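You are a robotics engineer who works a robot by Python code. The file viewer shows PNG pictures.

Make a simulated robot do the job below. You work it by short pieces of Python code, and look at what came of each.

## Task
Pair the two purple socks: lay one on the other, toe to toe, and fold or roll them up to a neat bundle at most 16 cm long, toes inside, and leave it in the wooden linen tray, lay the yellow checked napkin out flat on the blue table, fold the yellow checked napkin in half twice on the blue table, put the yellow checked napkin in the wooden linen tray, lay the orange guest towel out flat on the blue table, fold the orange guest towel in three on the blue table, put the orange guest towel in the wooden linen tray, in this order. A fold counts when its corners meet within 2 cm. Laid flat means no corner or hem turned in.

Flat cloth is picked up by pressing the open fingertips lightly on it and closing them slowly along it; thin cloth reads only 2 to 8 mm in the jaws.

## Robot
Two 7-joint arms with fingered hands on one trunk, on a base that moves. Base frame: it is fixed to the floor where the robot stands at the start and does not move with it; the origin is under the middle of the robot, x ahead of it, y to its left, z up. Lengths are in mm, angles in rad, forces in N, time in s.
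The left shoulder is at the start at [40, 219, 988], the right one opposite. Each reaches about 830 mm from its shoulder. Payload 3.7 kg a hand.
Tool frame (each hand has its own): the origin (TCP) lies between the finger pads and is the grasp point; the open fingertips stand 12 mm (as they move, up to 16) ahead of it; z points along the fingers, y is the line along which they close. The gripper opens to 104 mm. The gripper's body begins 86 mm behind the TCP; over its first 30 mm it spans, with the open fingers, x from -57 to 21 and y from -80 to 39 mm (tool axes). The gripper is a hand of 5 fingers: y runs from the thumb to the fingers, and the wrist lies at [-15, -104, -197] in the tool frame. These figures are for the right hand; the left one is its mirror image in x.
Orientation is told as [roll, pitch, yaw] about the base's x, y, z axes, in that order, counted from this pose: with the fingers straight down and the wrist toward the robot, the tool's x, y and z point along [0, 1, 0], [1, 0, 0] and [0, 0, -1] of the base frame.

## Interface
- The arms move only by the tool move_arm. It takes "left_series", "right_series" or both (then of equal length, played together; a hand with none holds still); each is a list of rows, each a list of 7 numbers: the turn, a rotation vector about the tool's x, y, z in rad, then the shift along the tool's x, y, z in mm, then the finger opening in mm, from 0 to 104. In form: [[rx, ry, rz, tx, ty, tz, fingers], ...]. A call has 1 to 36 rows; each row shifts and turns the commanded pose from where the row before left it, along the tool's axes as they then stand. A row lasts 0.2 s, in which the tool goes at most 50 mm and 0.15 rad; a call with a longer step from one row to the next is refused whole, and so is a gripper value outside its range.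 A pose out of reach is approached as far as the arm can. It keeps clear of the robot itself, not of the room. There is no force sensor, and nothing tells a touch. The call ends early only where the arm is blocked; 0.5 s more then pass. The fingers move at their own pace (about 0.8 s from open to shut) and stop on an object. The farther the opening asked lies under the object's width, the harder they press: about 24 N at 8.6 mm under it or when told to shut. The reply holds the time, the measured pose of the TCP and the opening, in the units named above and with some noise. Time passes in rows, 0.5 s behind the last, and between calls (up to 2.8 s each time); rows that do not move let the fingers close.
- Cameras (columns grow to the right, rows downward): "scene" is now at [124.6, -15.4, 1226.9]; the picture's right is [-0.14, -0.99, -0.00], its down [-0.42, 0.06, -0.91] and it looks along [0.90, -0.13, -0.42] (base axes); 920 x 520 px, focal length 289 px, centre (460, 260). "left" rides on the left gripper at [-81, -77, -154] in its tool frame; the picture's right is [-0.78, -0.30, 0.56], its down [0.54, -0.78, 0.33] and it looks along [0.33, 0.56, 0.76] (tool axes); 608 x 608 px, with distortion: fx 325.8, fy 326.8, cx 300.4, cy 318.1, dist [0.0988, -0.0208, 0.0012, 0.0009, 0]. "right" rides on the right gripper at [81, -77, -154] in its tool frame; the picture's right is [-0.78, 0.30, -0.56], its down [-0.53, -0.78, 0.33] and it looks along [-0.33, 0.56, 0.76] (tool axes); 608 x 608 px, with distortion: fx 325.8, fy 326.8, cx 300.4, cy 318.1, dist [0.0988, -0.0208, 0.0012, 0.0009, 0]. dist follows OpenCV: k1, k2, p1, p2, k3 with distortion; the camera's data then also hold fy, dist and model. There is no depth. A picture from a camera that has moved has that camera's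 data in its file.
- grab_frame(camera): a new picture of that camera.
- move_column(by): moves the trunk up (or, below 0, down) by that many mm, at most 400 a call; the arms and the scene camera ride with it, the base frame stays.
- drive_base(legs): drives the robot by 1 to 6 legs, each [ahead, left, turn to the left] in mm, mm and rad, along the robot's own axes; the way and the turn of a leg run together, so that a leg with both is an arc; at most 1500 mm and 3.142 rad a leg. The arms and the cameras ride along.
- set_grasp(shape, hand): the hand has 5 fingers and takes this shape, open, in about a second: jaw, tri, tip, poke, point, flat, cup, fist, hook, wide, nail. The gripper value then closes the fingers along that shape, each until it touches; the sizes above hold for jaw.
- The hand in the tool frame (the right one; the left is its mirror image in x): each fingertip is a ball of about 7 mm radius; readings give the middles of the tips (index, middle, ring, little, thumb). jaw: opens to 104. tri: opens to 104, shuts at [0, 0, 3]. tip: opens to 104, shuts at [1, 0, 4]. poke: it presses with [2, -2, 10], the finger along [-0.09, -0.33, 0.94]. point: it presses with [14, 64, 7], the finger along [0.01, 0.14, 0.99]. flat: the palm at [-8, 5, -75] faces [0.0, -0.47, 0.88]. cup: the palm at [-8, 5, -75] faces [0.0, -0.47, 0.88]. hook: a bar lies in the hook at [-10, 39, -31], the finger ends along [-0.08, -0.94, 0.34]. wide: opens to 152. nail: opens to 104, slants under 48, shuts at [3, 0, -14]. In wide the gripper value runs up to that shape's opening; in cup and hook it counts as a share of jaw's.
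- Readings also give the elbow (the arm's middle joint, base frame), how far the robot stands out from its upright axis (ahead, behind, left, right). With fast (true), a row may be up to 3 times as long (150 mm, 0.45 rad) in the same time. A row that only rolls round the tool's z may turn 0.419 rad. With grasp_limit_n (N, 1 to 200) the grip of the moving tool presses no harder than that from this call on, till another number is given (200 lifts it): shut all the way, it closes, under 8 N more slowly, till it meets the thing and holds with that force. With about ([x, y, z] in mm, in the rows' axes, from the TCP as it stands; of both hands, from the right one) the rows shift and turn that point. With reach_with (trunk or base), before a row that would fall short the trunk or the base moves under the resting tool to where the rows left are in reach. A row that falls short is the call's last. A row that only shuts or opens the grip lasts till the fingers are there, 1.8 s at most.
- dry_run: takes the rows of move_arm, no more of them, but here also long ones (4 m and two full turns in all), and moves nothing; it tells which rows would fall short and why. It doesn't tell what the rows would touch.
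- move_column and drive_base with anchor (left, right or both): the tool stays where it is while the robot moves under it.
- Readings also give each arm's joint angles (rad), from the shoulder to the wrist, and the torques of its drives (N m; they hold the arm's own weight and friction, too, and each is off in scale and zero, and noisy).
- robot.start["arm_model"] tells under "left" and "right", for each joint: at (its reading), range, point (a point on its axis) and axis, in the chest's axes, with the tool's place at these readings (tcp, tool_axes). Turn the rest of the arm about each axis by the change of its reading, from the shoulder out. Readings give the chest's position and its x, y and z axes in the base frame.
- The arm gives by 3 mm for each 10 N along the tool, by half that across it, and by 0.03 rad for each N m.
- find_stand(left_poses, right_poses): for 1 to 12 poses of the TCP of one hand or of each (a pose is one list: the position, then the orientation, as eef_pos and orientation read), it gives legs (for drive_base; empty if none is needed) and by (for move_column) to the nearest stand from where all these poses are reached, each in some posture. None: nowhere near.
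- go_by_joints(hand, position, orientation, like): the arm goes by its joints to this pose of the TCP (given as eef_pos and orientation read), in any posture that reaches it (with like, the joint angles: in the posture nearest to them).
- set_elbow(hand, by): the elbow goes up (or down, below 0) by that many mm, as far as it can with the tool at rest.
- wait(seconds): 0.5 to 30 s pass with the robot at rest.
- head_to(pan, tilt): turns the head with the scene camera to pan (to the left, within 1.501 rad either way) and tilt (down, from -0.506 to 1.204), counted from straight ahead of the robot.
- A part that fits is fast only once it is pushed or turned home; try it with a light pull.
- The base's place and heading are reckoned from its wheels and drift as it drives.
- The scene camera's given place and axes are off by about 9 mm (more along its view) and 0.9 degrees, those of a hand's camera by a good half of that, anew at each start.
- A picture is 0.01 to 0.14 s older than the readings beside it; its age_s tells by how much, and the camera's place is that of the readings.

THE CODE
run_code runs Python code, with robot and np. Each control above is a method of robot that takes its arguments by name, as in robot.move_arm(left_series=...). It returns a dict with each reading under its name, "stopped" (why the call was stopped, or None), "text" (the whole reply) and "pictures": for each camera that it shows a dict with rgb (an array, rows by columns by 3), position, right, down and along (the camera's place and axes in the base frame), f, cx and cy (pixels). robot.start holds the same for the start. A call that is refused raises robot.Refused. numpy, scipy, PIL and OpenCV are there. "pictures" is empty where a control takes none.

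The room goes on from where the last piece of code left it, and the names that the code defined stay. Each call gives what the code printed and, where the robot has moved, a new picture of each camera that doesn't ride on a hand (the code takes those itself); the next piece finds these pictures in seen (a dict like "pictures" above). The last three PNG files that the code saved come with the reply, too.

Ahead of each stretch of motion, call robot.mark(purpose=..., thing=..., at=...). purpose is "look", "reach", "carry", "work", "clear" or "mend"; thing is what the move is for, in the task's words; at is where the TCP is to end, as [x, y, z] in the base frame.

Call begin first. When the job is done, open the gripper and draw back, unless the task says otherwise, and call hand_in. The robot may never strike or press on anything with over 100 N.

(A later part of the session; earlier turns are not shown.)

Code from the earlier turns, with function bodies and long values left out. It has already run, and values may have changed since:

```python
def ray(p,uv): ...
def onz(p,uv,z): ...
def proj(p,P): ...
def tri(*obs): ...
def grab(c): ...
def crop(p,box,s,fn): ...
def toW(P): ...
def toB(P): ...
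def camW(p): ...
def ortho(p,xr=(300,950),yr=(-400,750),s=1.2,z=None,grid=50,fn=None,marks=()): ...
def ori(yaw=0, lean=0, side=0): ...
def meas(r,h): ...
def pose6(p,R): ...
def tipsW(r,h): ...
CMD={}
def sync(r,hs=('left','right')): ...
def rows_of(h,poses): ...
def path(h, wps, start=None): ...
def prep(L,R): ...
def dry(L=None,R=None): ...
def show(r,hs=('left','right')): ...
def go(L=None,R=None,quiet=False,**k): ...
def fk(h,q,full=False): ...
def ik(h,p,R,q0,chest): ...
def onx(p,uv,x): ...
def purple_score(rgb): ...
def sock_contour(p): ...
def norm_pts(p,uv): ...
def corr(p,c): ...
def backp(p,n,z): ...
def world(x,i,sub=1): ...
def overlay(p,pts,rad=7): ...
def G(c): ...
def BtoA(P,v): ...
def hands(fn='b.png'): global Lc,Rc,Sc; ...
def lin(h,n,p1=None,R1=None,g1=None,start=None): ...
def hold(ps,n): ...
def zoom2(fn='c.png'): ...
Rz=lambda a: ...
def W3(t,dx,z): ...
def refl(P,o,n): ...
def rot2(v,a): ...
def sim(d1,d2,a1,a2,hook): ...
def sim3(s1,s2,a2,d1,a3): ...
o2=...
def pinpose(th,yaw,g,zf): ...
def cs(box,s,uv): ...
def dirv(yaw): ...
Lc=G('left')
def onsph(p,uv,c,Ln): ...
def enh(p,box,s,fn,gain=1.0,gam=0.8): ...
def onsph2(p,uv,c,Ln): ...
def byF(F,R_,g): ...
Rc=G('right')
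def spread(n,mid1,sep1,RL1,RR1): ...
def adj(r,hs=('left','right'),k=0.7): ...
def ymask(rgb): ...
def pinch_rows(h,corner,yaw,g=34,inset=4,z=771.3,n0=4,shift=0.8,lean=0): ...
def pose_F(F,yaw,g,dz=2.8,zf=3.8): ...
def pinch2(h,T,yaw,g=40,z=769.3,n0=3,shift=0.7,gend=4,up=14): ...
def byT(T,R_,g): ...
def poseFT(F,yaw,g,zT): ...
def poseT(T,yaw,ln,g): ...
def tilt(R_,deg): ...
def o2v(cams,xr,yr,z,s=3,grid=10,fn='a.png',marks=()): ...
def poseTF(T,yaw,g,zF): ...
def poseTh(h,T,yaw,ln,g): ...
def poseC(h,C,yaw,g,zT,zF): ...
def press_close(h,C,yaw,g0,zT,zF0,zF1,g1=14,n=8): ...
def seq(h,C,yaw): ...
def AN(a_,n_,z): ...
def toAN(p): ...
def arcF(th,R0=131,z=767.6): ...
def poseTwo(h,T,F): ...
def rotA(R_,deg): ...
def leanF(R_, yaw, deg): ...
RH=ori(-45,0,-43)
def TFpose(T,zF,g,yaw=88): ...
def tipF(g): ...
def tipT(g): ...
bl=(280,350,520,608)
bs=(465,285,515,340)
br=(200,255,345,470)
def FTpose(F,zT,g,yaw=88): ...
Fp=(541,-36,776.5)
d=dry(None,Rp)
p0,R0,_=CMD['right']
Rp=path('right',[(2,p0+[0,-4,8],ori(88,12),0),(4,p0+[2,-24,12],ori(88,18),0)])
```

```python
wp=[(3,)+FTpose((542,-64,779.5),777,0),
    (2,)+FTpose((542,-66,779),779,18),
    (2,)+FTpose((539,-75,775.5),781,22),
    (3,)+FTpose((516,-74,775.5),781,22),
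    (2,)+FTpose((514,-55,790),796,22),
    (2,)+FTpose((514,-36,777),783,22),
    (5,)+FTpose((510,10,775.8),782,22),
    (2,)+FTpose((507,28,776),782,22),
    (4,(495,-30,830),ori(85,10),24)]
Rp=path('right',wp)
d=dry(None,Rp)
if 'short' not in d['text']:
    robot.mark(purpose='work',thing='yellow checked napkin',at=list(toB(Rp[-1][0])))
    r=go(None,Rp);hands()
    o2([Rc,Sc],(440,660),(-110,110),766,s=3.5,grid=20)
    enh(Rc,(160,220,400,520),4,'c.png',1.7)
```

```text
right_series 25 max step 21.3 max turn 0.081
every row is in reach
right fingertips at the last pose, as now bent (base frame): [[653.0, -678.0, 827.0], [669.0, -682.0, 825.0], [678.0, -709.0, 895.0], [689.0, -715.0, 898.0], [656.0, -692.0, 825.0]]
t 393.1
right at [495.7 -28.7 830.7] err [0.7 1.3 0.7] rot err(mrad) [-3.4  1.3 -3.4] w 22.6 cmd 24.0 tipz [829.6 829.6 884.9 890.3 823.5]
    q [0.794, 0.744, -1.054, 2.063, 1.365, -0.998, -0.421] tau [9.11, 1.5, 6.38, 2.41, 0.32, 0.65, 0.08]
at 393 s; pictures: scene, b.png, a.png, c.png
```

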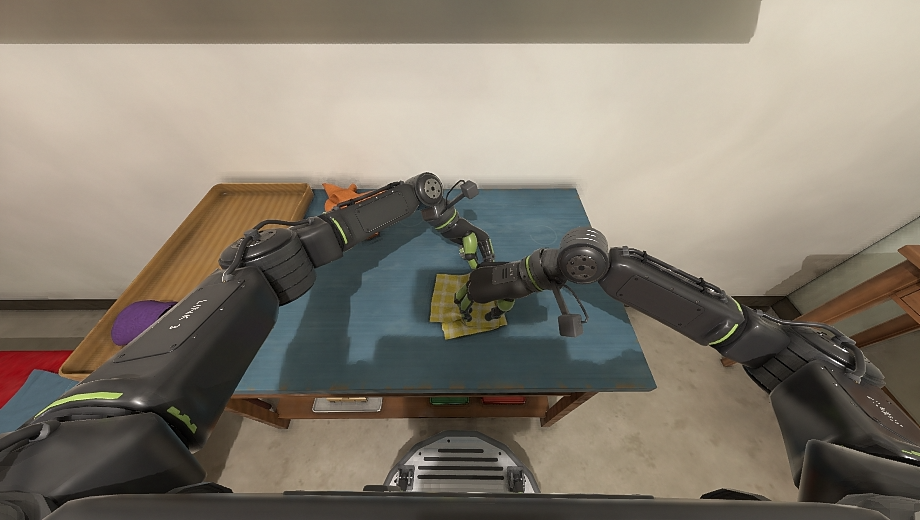

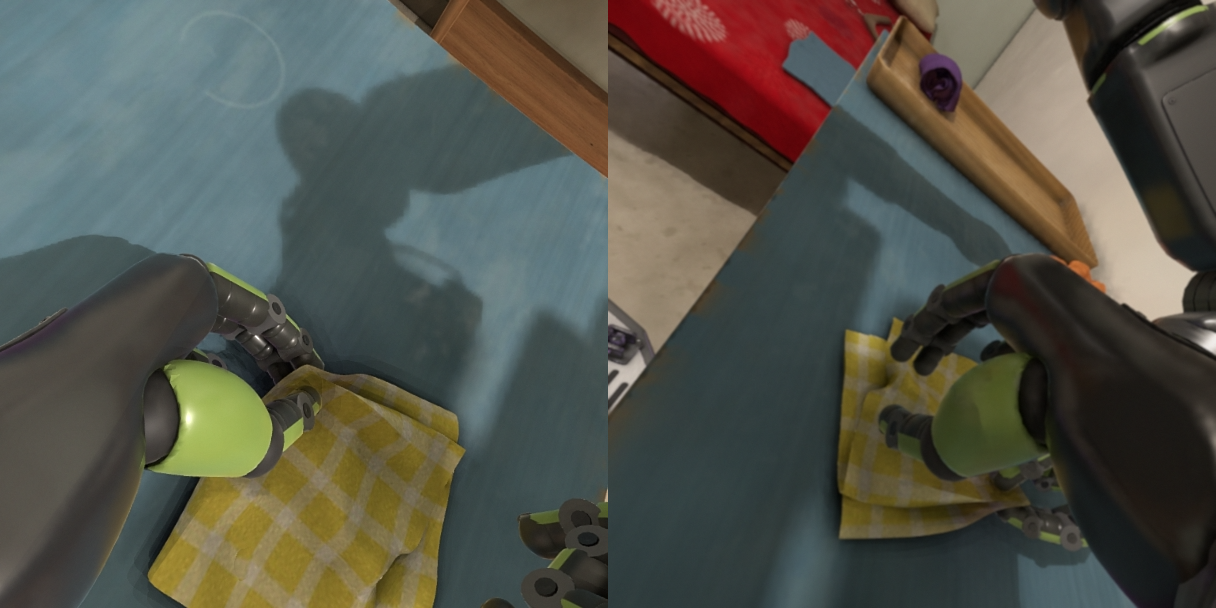

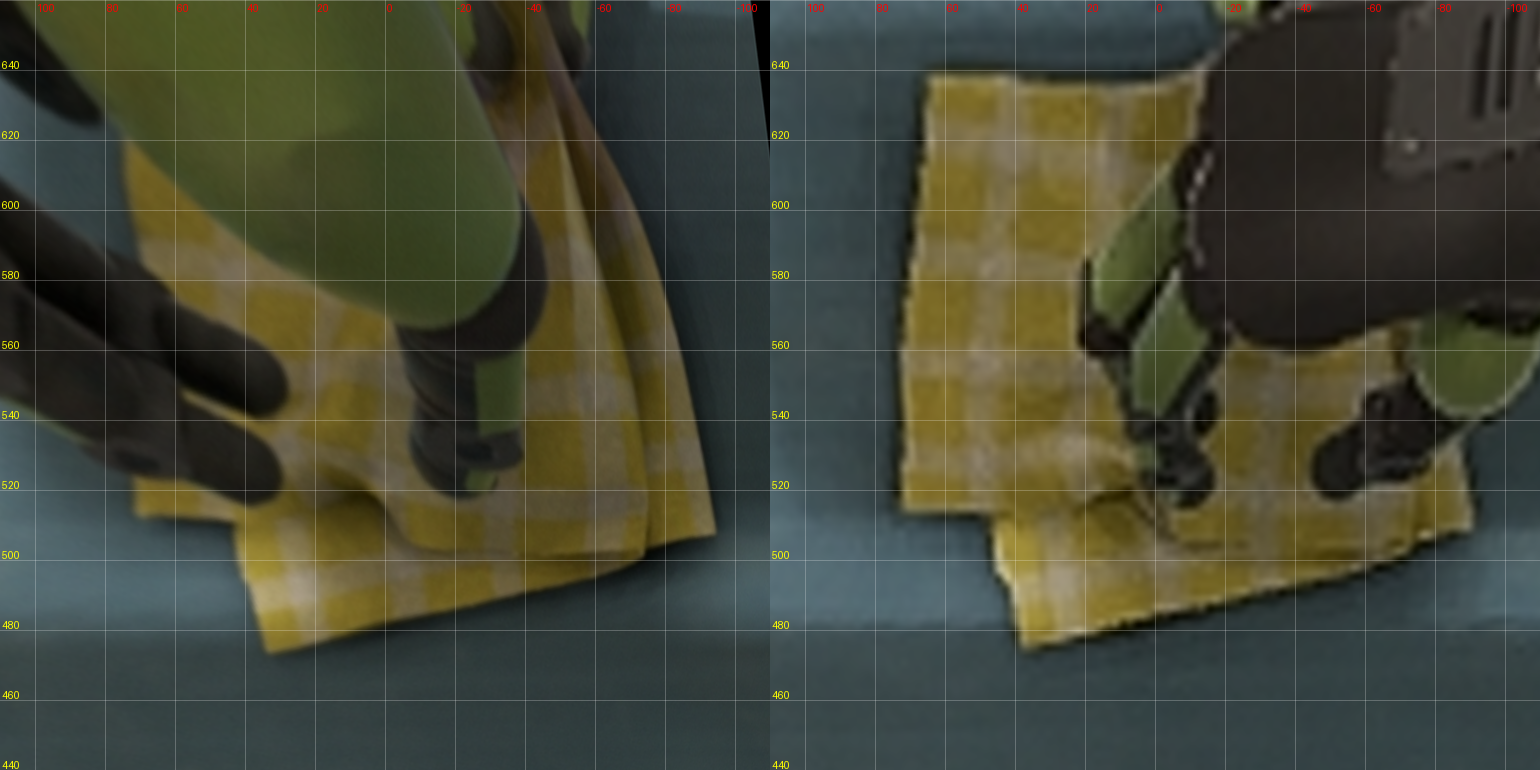

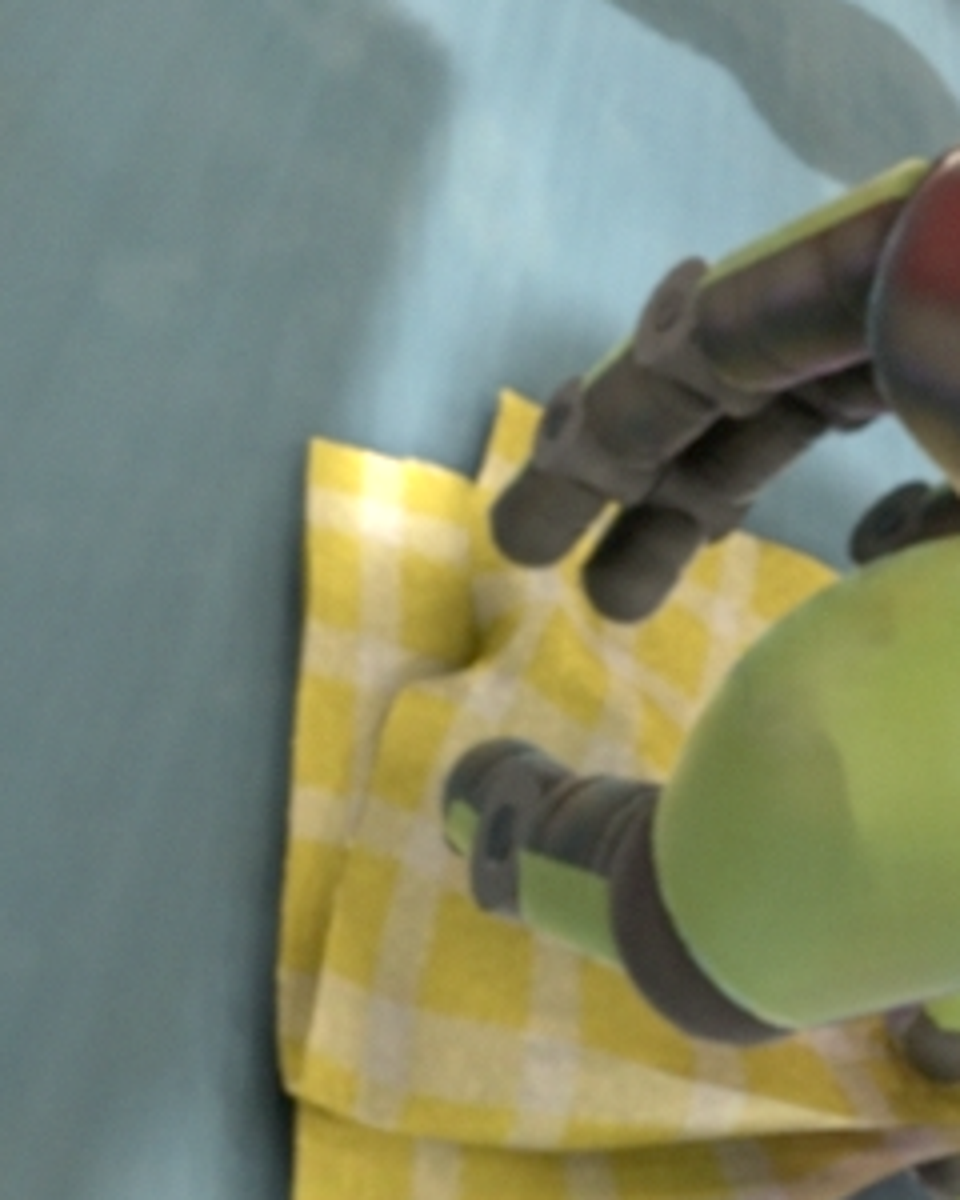

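```python
wp=[(5,)+poseT((528,58,792),88,14,24),
    (3,)+poseT((528,63,769.4),88,14,24),
    (1,None,None,None),
    (6,)+poseT((494,51,769.6),100,14,24)]
Rp=path('right',wp)
d=dry(None,Rp)
if 'short' not in d['text']:
    robot.mark(purpose='mend',thing='yellow checked napkin',at=list(toB(Rp[-1][0])))
    r=go(None,Rp);hands()
    print(tipsW(r,'right').round(1))
    o2([Rc,Lc],(440,660),(-110,110),766,s=3.5,grid=20)
    enh(Rc,(130,300,400,608),4,'c.png',1.7)
```

```text
right_series 15 max step 30.3 max turn 0.035
every row is in reach
right fingertips at the last pose, as now bent (base frame): [[685.0, -570.0, 778.0], [703.0, -572.0, 778.0], [712.0, -614.0, 830.0], [724.0, -618.0, 836.0], [688.0, -607.0, 770.0]]
t 396.5
right at [492.9  69.7 778.4] err [1.4 1.3 1. ] rot err(mrad) [-1.7  1.7  0.2] w 23.3 cmd 24.0 tipz [778.6 778.7 831.3 836.5 771. ]
    q [0.785, 0.421, -1.157, 1.731, 1.456, -0.991, -0.77] tau [10.41, -0.84, 6.46, 3.25, 0.61, 0.53, -0.07]
[[480.3  86.6 778.6]
 [497.4  89.9 778.7]
 [521.7  54.4 831.3]
 [533.2  53.5 836.5]
 [496.   51.2 771. ]]
at 396 s; pictures: scene, b.png, a.png, c.png
```

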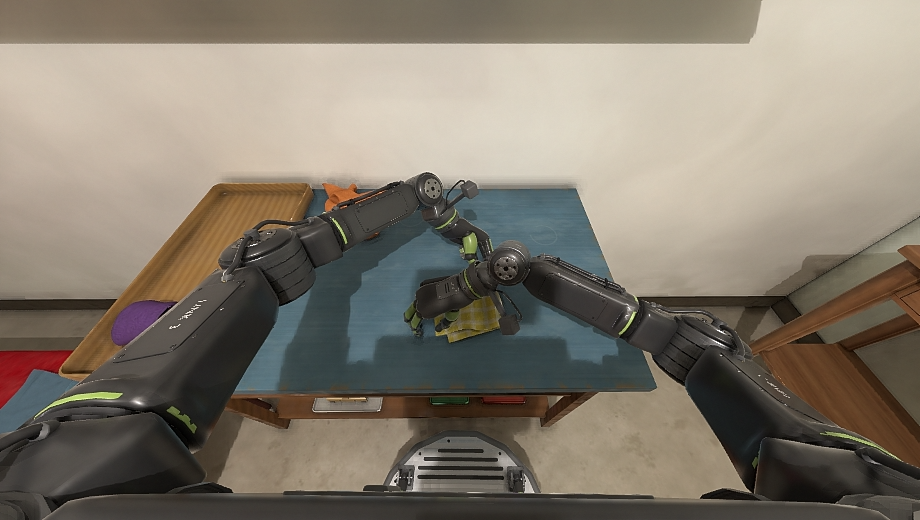

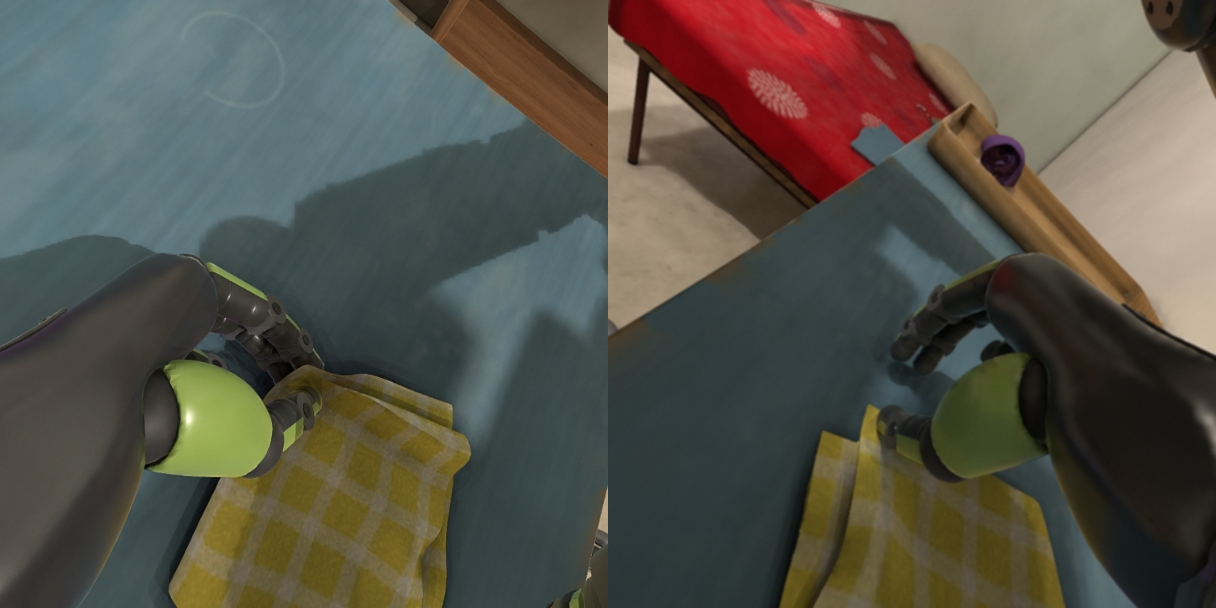

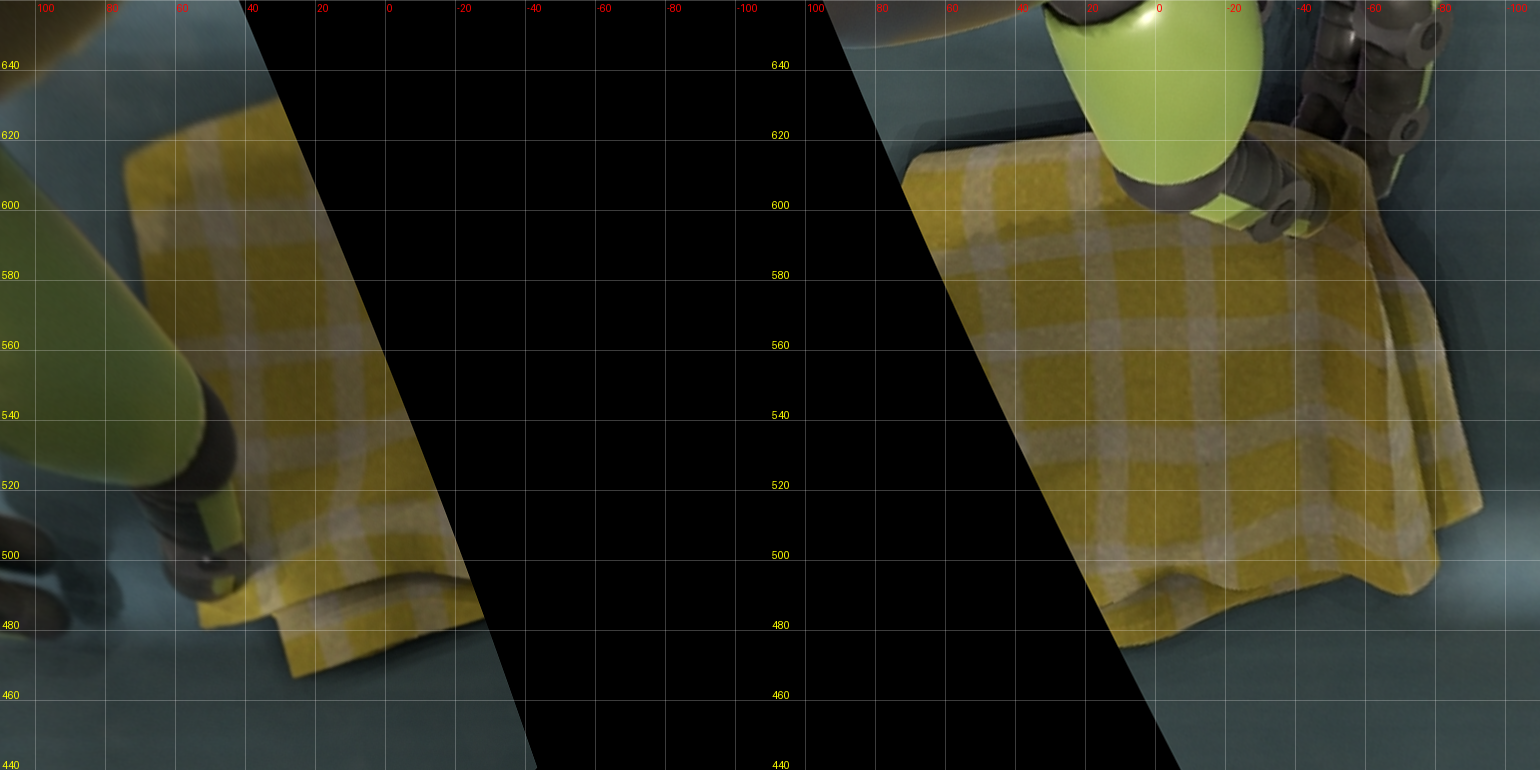

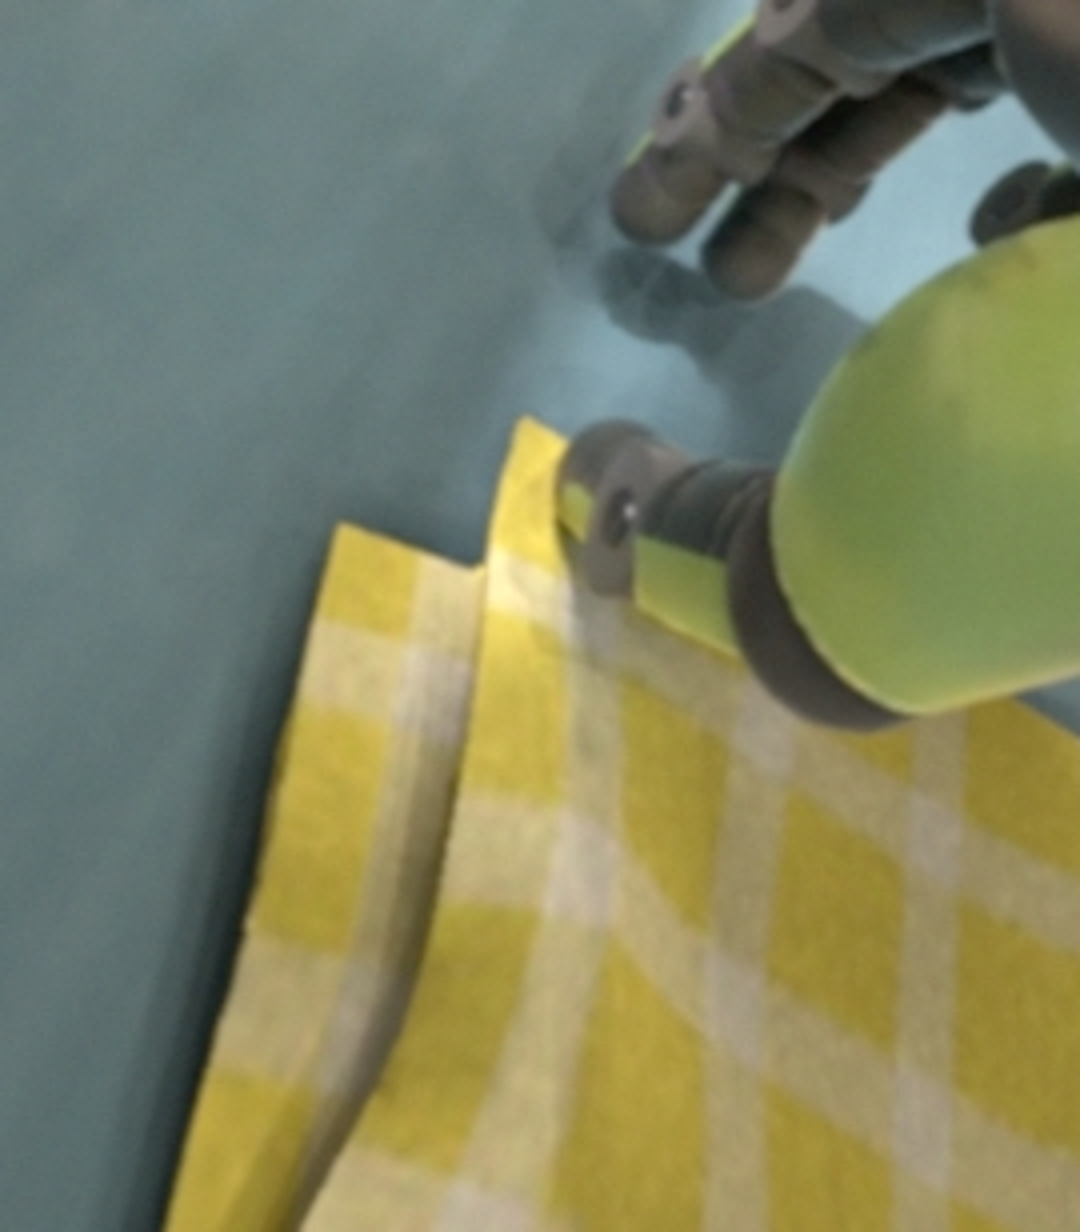

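```python
Rp=path('right',[(6,)+poseT((474,33,769.6),106,14,24)])
d=dry(None,Rp)
if 'short' not in d['text']:
    robot.mark(purpose='mend',thing='yellow checked napkin',at=list(toB(Rp[-1][0])))
    r=go(None,Rp);hands()
    print(tipsW(r,'right').round(1))
    o2([Rc,Lc],(430,660),(-120,100),766,s=3.5,grid=20)
    enh(Rc,(130,300,400,608),4,'c.png',1.7)
    enh(Sc,(420,270,525,355),11,'s.png',1.3)
```

```text
right_series 6 max step 6.0 max turn 0.017
every row is in reach
right fingertips at the last pose, as now bent (base frame): [[656.0, -581.0, 778.0], [674.0, -581.0, 778.0], [688.0, -621.0, 830.0], [700.0, -624.0, 836.0], [663.0, -618.0, 770.0]]
t 398.1
right at [469.3  51.8 776.9] err [-0.3  1.7 -0.5] rot err(mrad) [ 2.5  4.7 -2.1] w 23.3 cmd 24.0 tipz [777.3 777.3 829.6 834.8 769.4]
    q [0.784, 0.471, -1.175, 1.78, 1.538, -1.03, -0.871] tau [10.16, -0.42, 6.65, 3.44, 0.69, 0.4, -0.04]
[[455.1  67.3 777.3]
 [471.8  72.4 777.3]
 [499.7  39.3 829.6]
 [511.3  39.6 834.8]
 [474.3  33.8 769.4]]
at 398 s; pictures: scene, a.png, c.png, s.png
```

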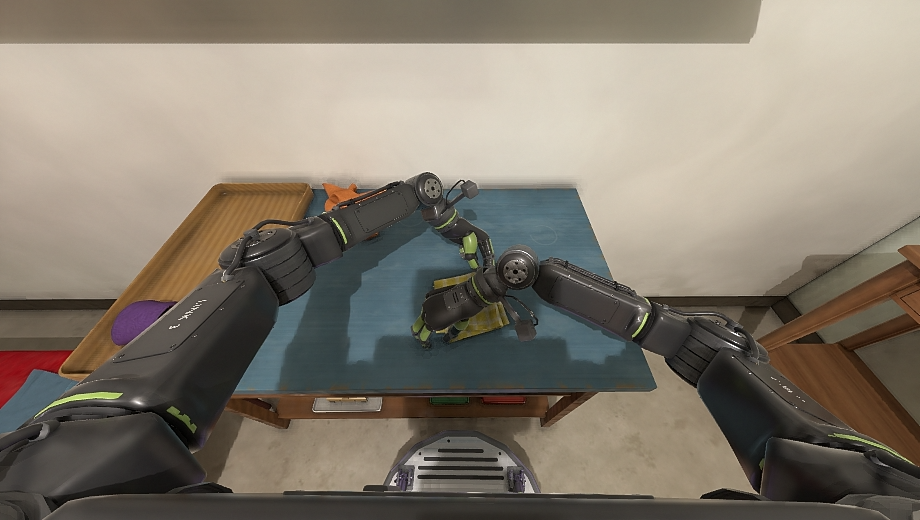

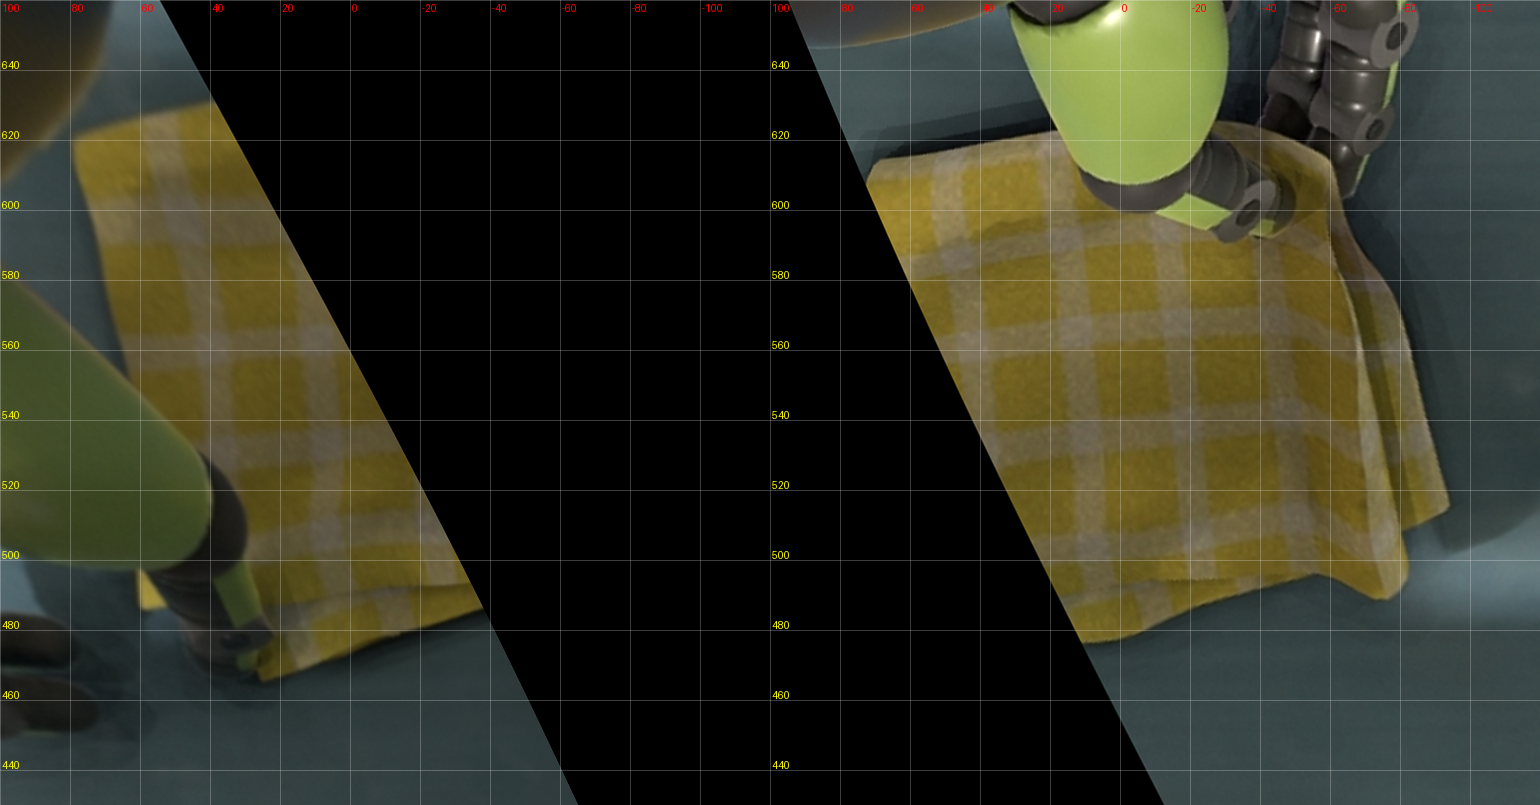

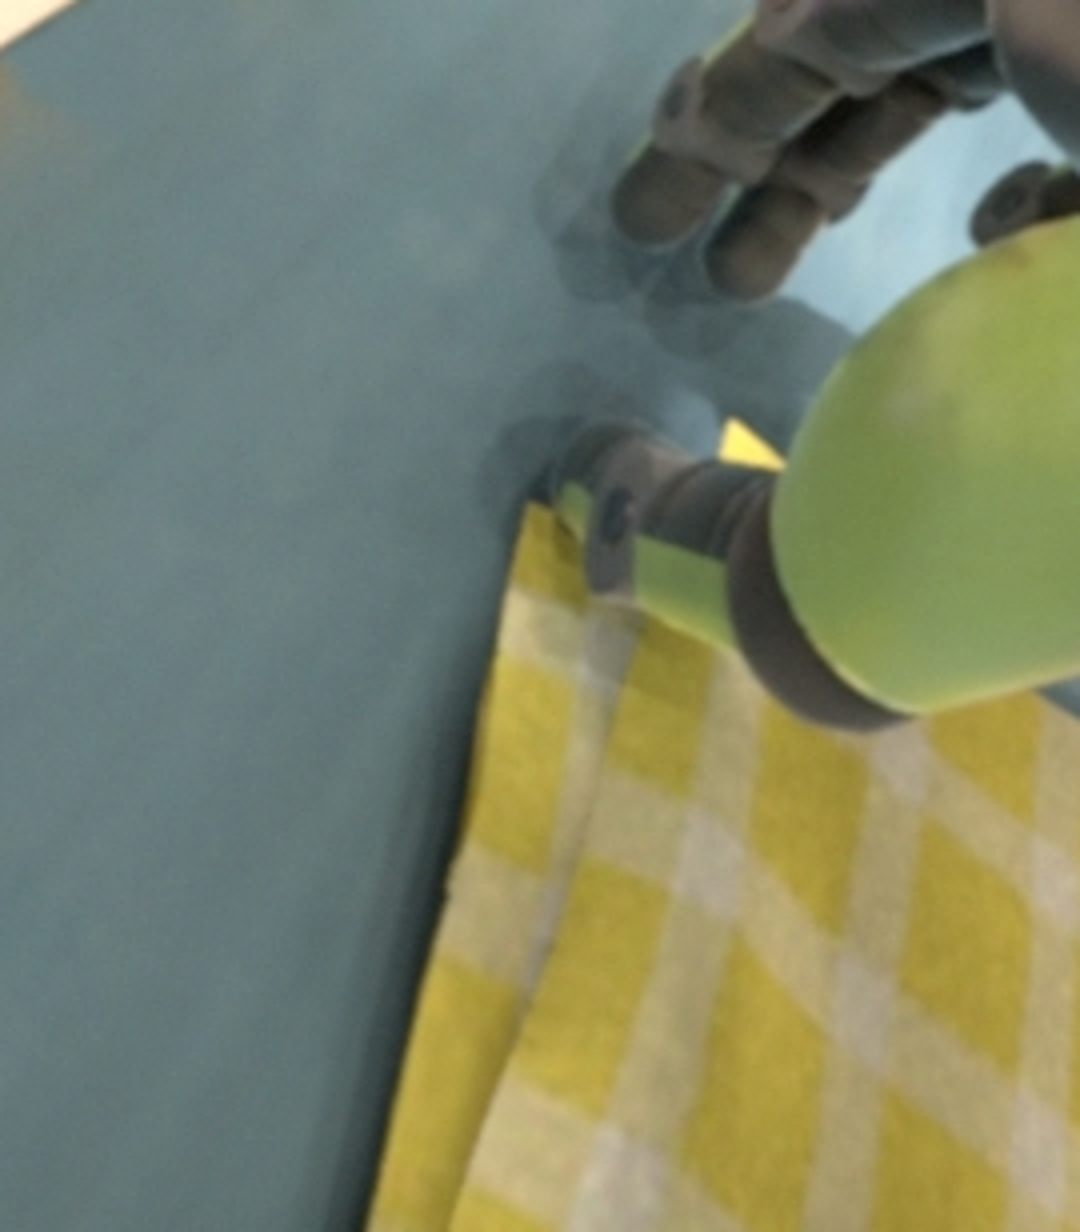

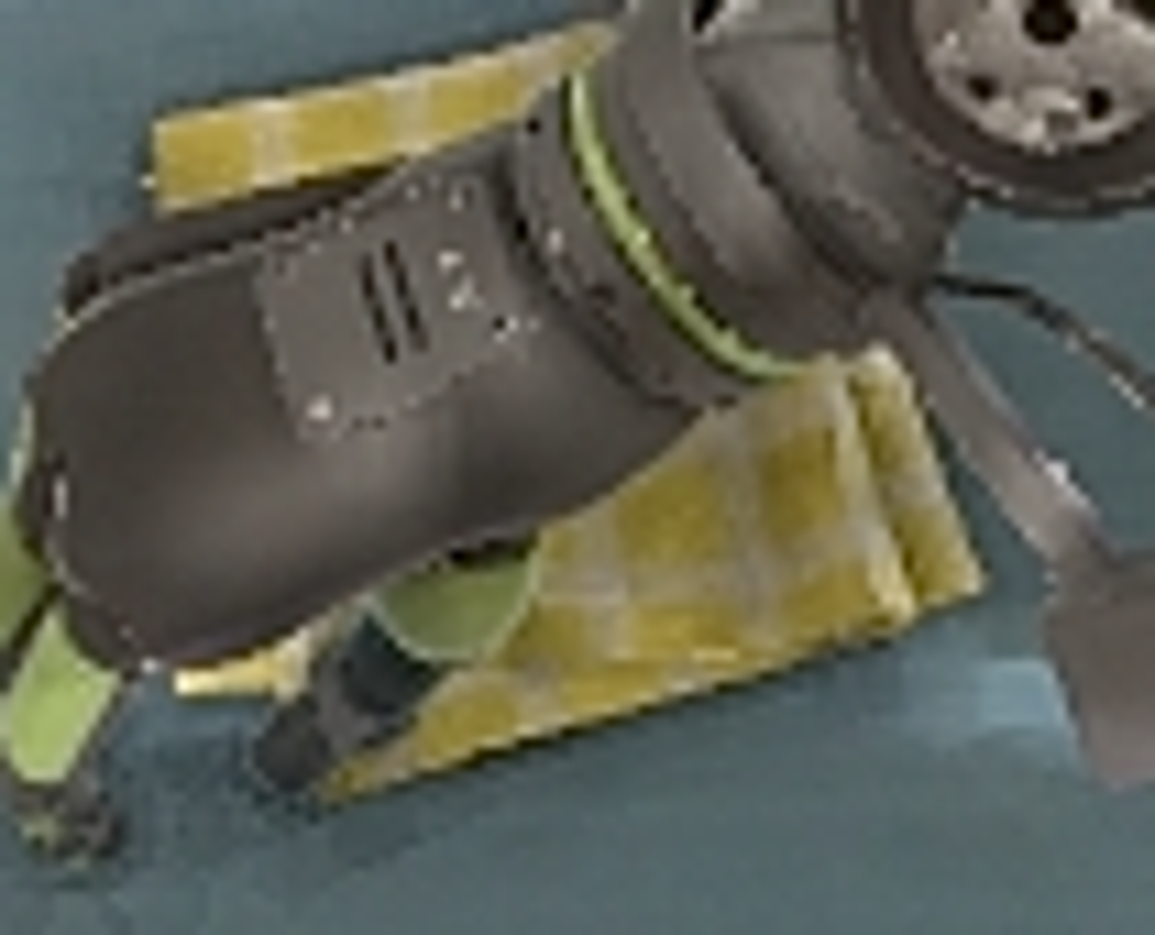

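```python
H1=np.array([405,150,950.])
Rp=path('right',[(3,(470,35,815),ori(106,18),24),(6,(475,-85,870),ori(110,32),30)])
Lp=[CMD['left']]*6+path('left',[(4,(598,-22,855),leanF(RH,-45,16),0),(4,(550,25,930),leanF(RH,-45,5),0),(7,H1,RH,0)])
Rp=hold(Rp,len(Lp)-len(Rp))
E0=np.array([333,205,888.])
L2=path('left',[(5,(335,205,940),RH,0),(4,E0,RH,0),(4,(395,143,872),leanF(RH,-45,5),0),(4,(465,73,838),leanF(RH,-45,16),0),(6,(565,-27,796),leanF(RH,-45,27),0)],start=Lp[-1])
d=dry(Lp,Rp)
d2=dry(path('left',[(8,H1,RH,0)])+L2,None)
if 'short' not in d['text']:
    robot.mark(purpose='mend',thing='yellow checked napkin',at=list(toB(H1)))
    r=go(hold(Lp,2),hold(Rp,2));hands()
```

```text
left_series 21 max step 33.2 max turn 0.048
right_series 21 max step 27.6 max turn 0.042
every row is in reach
left fingertips at the last pose, as now bent (base frame): [[632.0, -497.0, 953.0], [642.0, -492.0, 941.0], [690.0, -454.0, 980.0], [700.0, -447.0, 975.0], [632.0, -479.0, 949.0]]
right fingertips at the last pose, as now bent (base frame): [[616.0, -712.0, 876.0], [634.0, -711.0, 877.0], [651.0, -764.0, 914.0], [663.0, -768.0, 919.0], [625.0, -744.0, 857.0]]
left_series 31 max step 51.4 max turn 0.059
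every row is in reach
left fingertips at the last pose, as now bent (base frame): [[725.0, -717.0, 794.0], [733.0, -708.0, 784.0], [789.0, -686.0, 825.0], [798.0, -678.0, 821.0], [725.0, -700.0, 798.0]]
t 403.5
left at [404.5 152.2 950. ] err [-0.5  2.2  0. ] rot err(mrad) [-1.8  4.6 -0.6] w 7.6 cmd 0.0 tipz [952.9 941.6 979.7 975.8 949.7]
    q [0.942, 1.445, -1.08, 2.302, 2.178, -0.855, 0.007] tau [6.49, 4.94, 5.59, 1.08, 0.47, 0.5, 0.04]
right at [474.5 -83.2 870.4] err [-0.5  1.8  0.4] rot err(mrad) [-2.   1.1  0.2] w 29.1 cmd 30.0 tipz [879.4 878.3 914.5 918.6 856.6]
    q [0.668, 0.824, -0.826, 1.805, 2.161, -1.269, -1.314] tau [8.68, 4.13, 6.79, 2.88, 1.03, 0.16, 0.03]
at 404 s; pictures: scene, b.png
```

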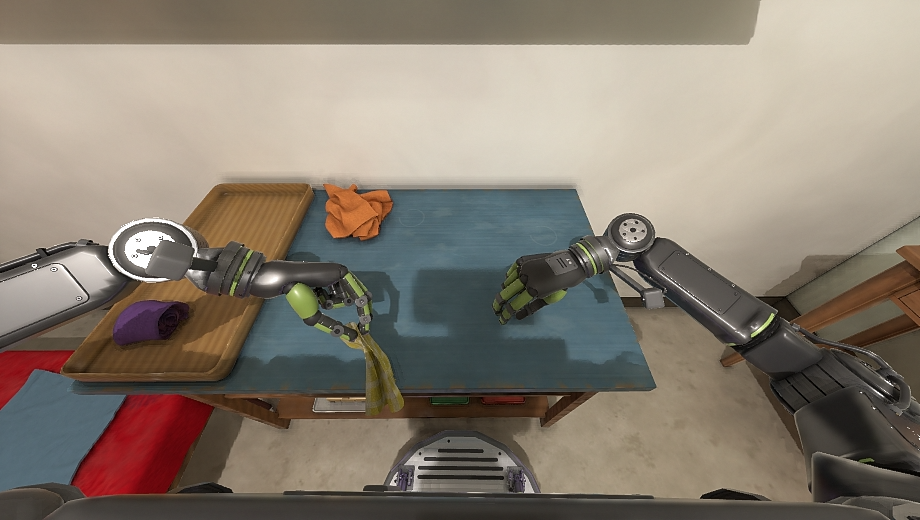

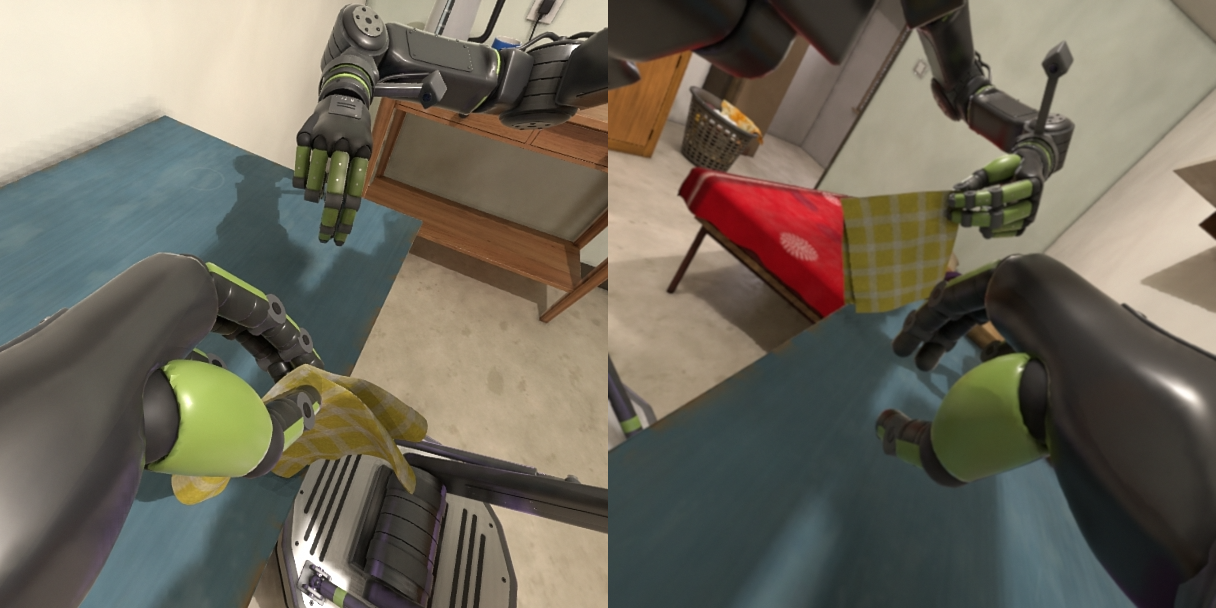

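```python
def avg(c,n=4):
    Ps=[G(c) for _ in range(n)];A=dict(Ps[-1]);A['rgb']=np.mean([s['rgb'].astype(np.float32) for s in Ps],0).astype(np.uint8);return A
Ra=avg('right',3)
enh(Ra,(220,175,370,330),7,'c.png',1.8)
enh(Lc,(160,340,450,550),4,'a.png',1.4)
enh(Sc,(335,305,425,430),9,'s.png',1.5)
```

```text
at 405 s; pictures: c.png, a.png, s.png
```

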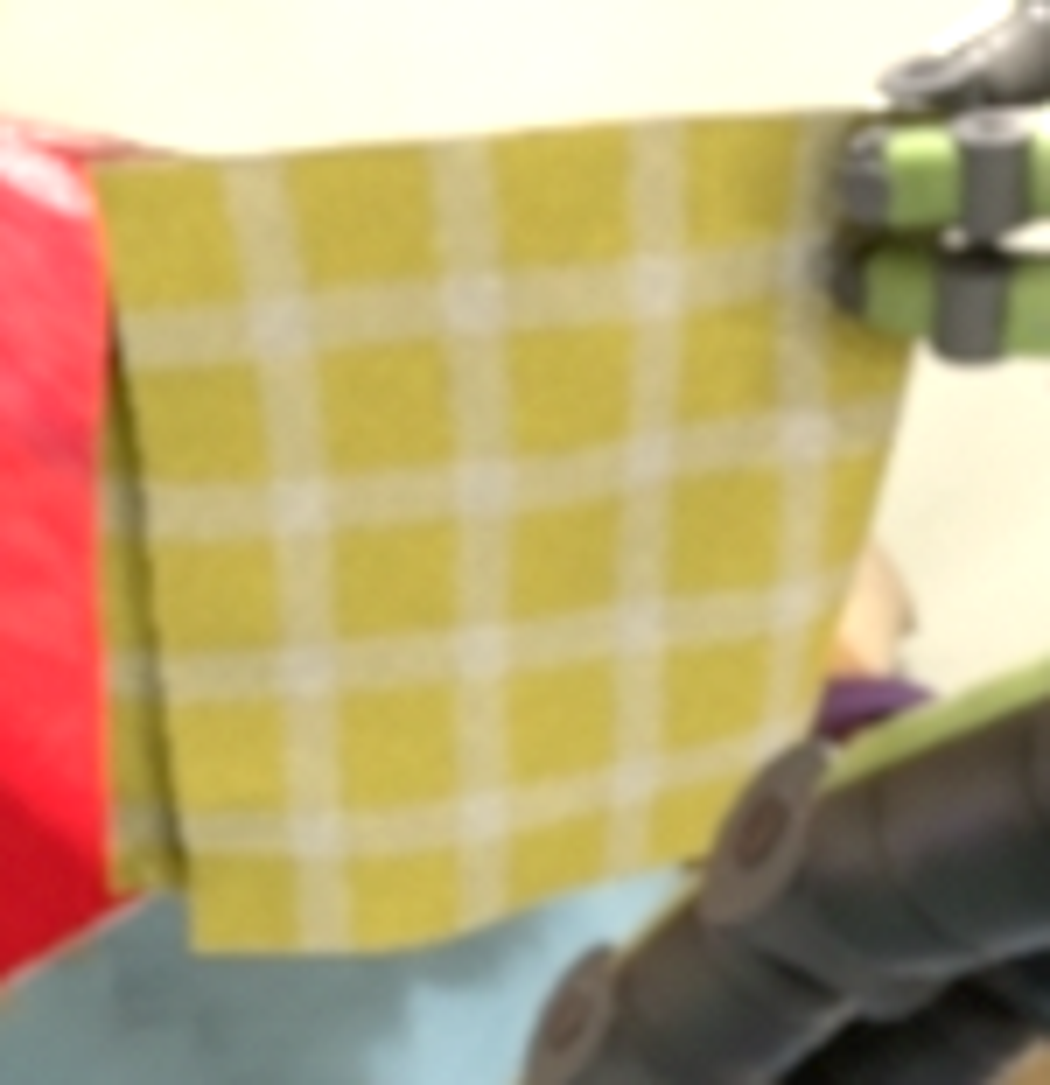

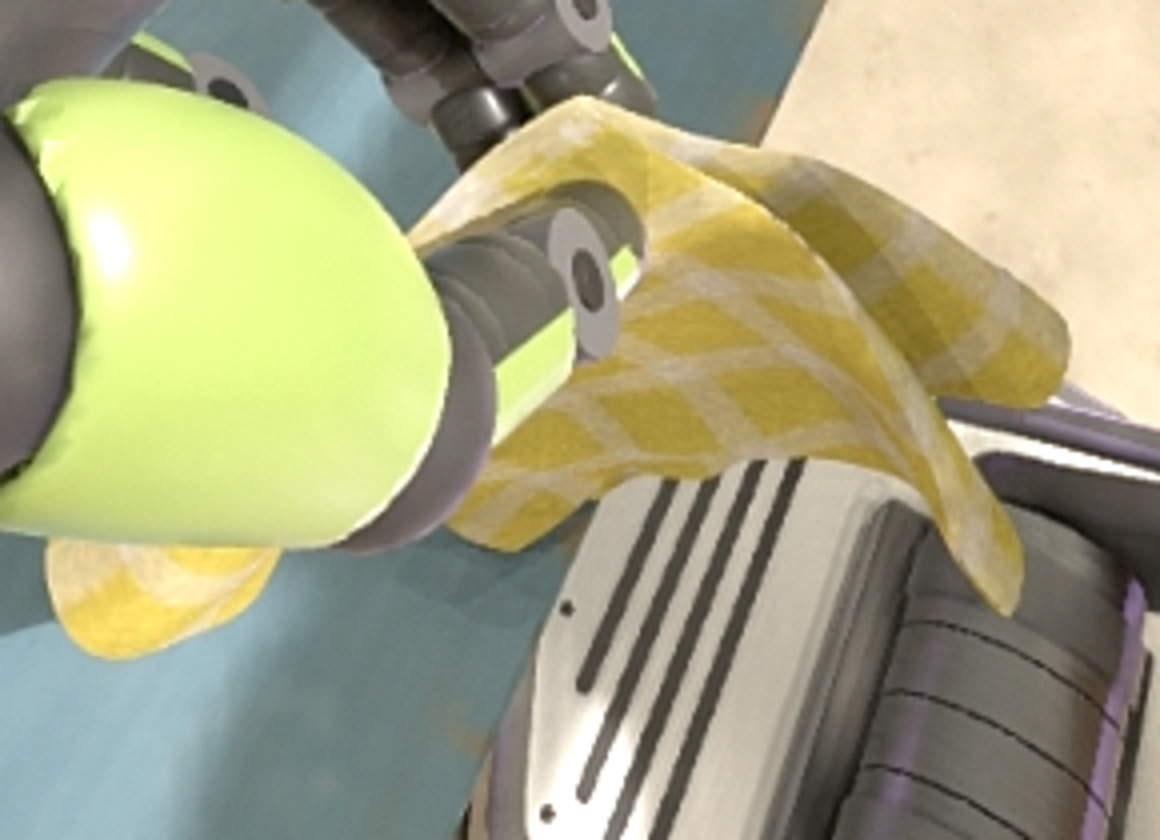

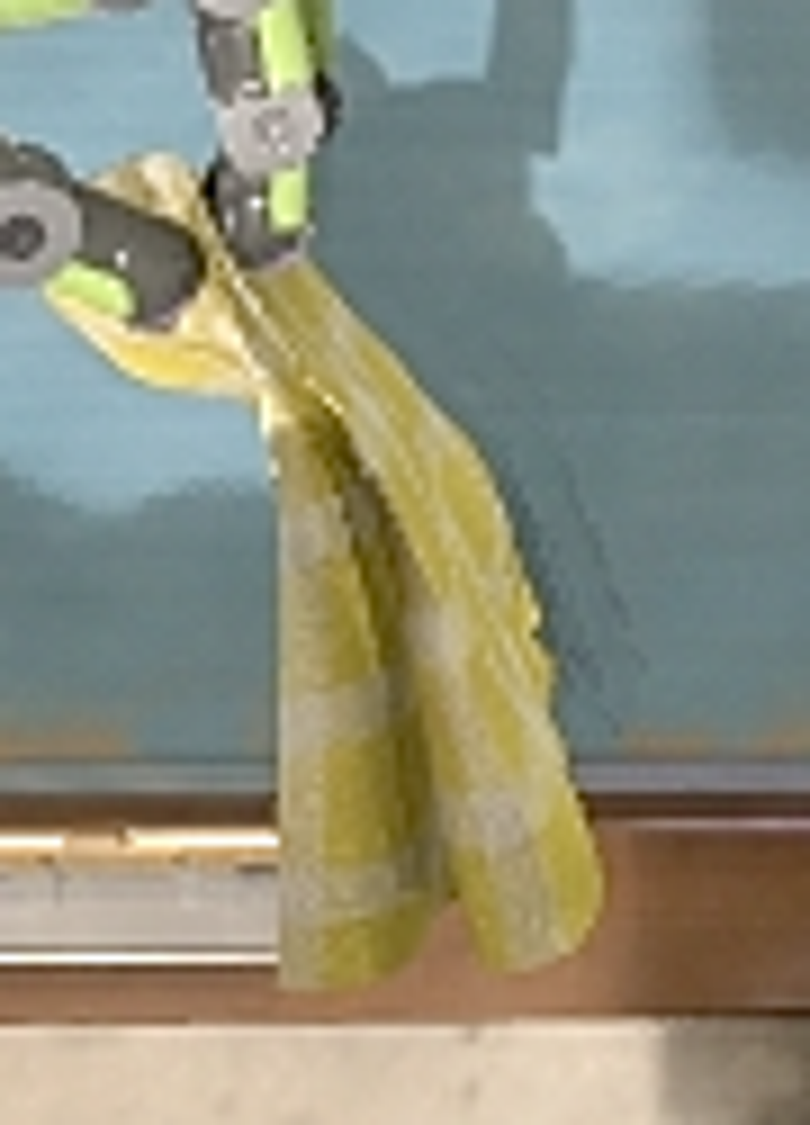

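```python
RH2=ori(-38,0,-43);d1=dirv(-38);E0=np.array([343,205,897.])
def Ep(s,z): return np.array([E0[0]+d1[0]*s,E0[1]+d1[1]*s,z])
Lp=path('left',[(4,(345,203,942),RH2,0),(3,E0,RH2,0),(4,Ep(80,876),leanF(RH2,-38,5),0),(4,Ep(170,838),leanF(RH2,-38,16),0),(6,Ep(305,794),leanF(RH2,-38,27),0)])
Rp=path('right',[(len(Lp),(500,-150,860),ori(85,15),30)])
d=dry(Lp,Rp)
if 'short' not in d['text']:
    robot.mark(purpose='work',thing='yellow checked napkin',at=list(toB(Lp[-1][0])))
    r=go(Lp,Rp);hands()
    o2([Rc,Sc],(410,650),(-50,190),766,s=3.3,grid=20)
    enh(Sc,(380,275,490,365),11,'s.png',1.3)
```

```text
left_series 21 max step 28.1 max turn 0.048
right_series 21 max step 4.3 max turn 0.025
every row is in reach
left fingertips at the last pose, as now bent (base frame): [[758.0, -682.0, 792.0], [765.0, -671.0, 782.0], [818.0, -643.0, 823.0], [826.0, -634.0, 819.0], [756.0, -665.0, 796.0]]
right fingertips at the last pose, as now bent (base frame): [[629.0, -775.0, 863.0], [645.0, -782.0, 863.0], [642.0, -828.0, 913.0], [652.0, -835.0, 919.0], [619.0, -818.0, 852.0]]
t 409.9
left at [581.7  17.  793.7] err [-1.7 -0.2 -0.3] rot err(mrad) [ 0.8  0.3 -2. ] w 7.6 cmd 0.0 tipz [791.2 781.6 822.2 819.4 795.9]
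    q [1.107, 0.485, -1.353, 1.33, 1.761, -1.122, 0.398] tau [14.84, 1.78, 6.14, 2.84, 0.44, 0.32, 0.05]
right at [ 501.1 -148.8  860.6] err [1.1 1.2 0.6] rot err(mrad) [-1.8  0.2 -0.5] w 29.1 cmd 30.0 tipz [863.1 862.1 913.2 918.4 852.6]
    q [0.658, 1.1, -0.819, 2.047, 1.848, -0.986, -0.876] tau [7.93, 4.97, 6.69, 2.0, 0.58, 0.56, 0.06]
at 410 s; pictures: scene, b.png, a.png, s.png
```

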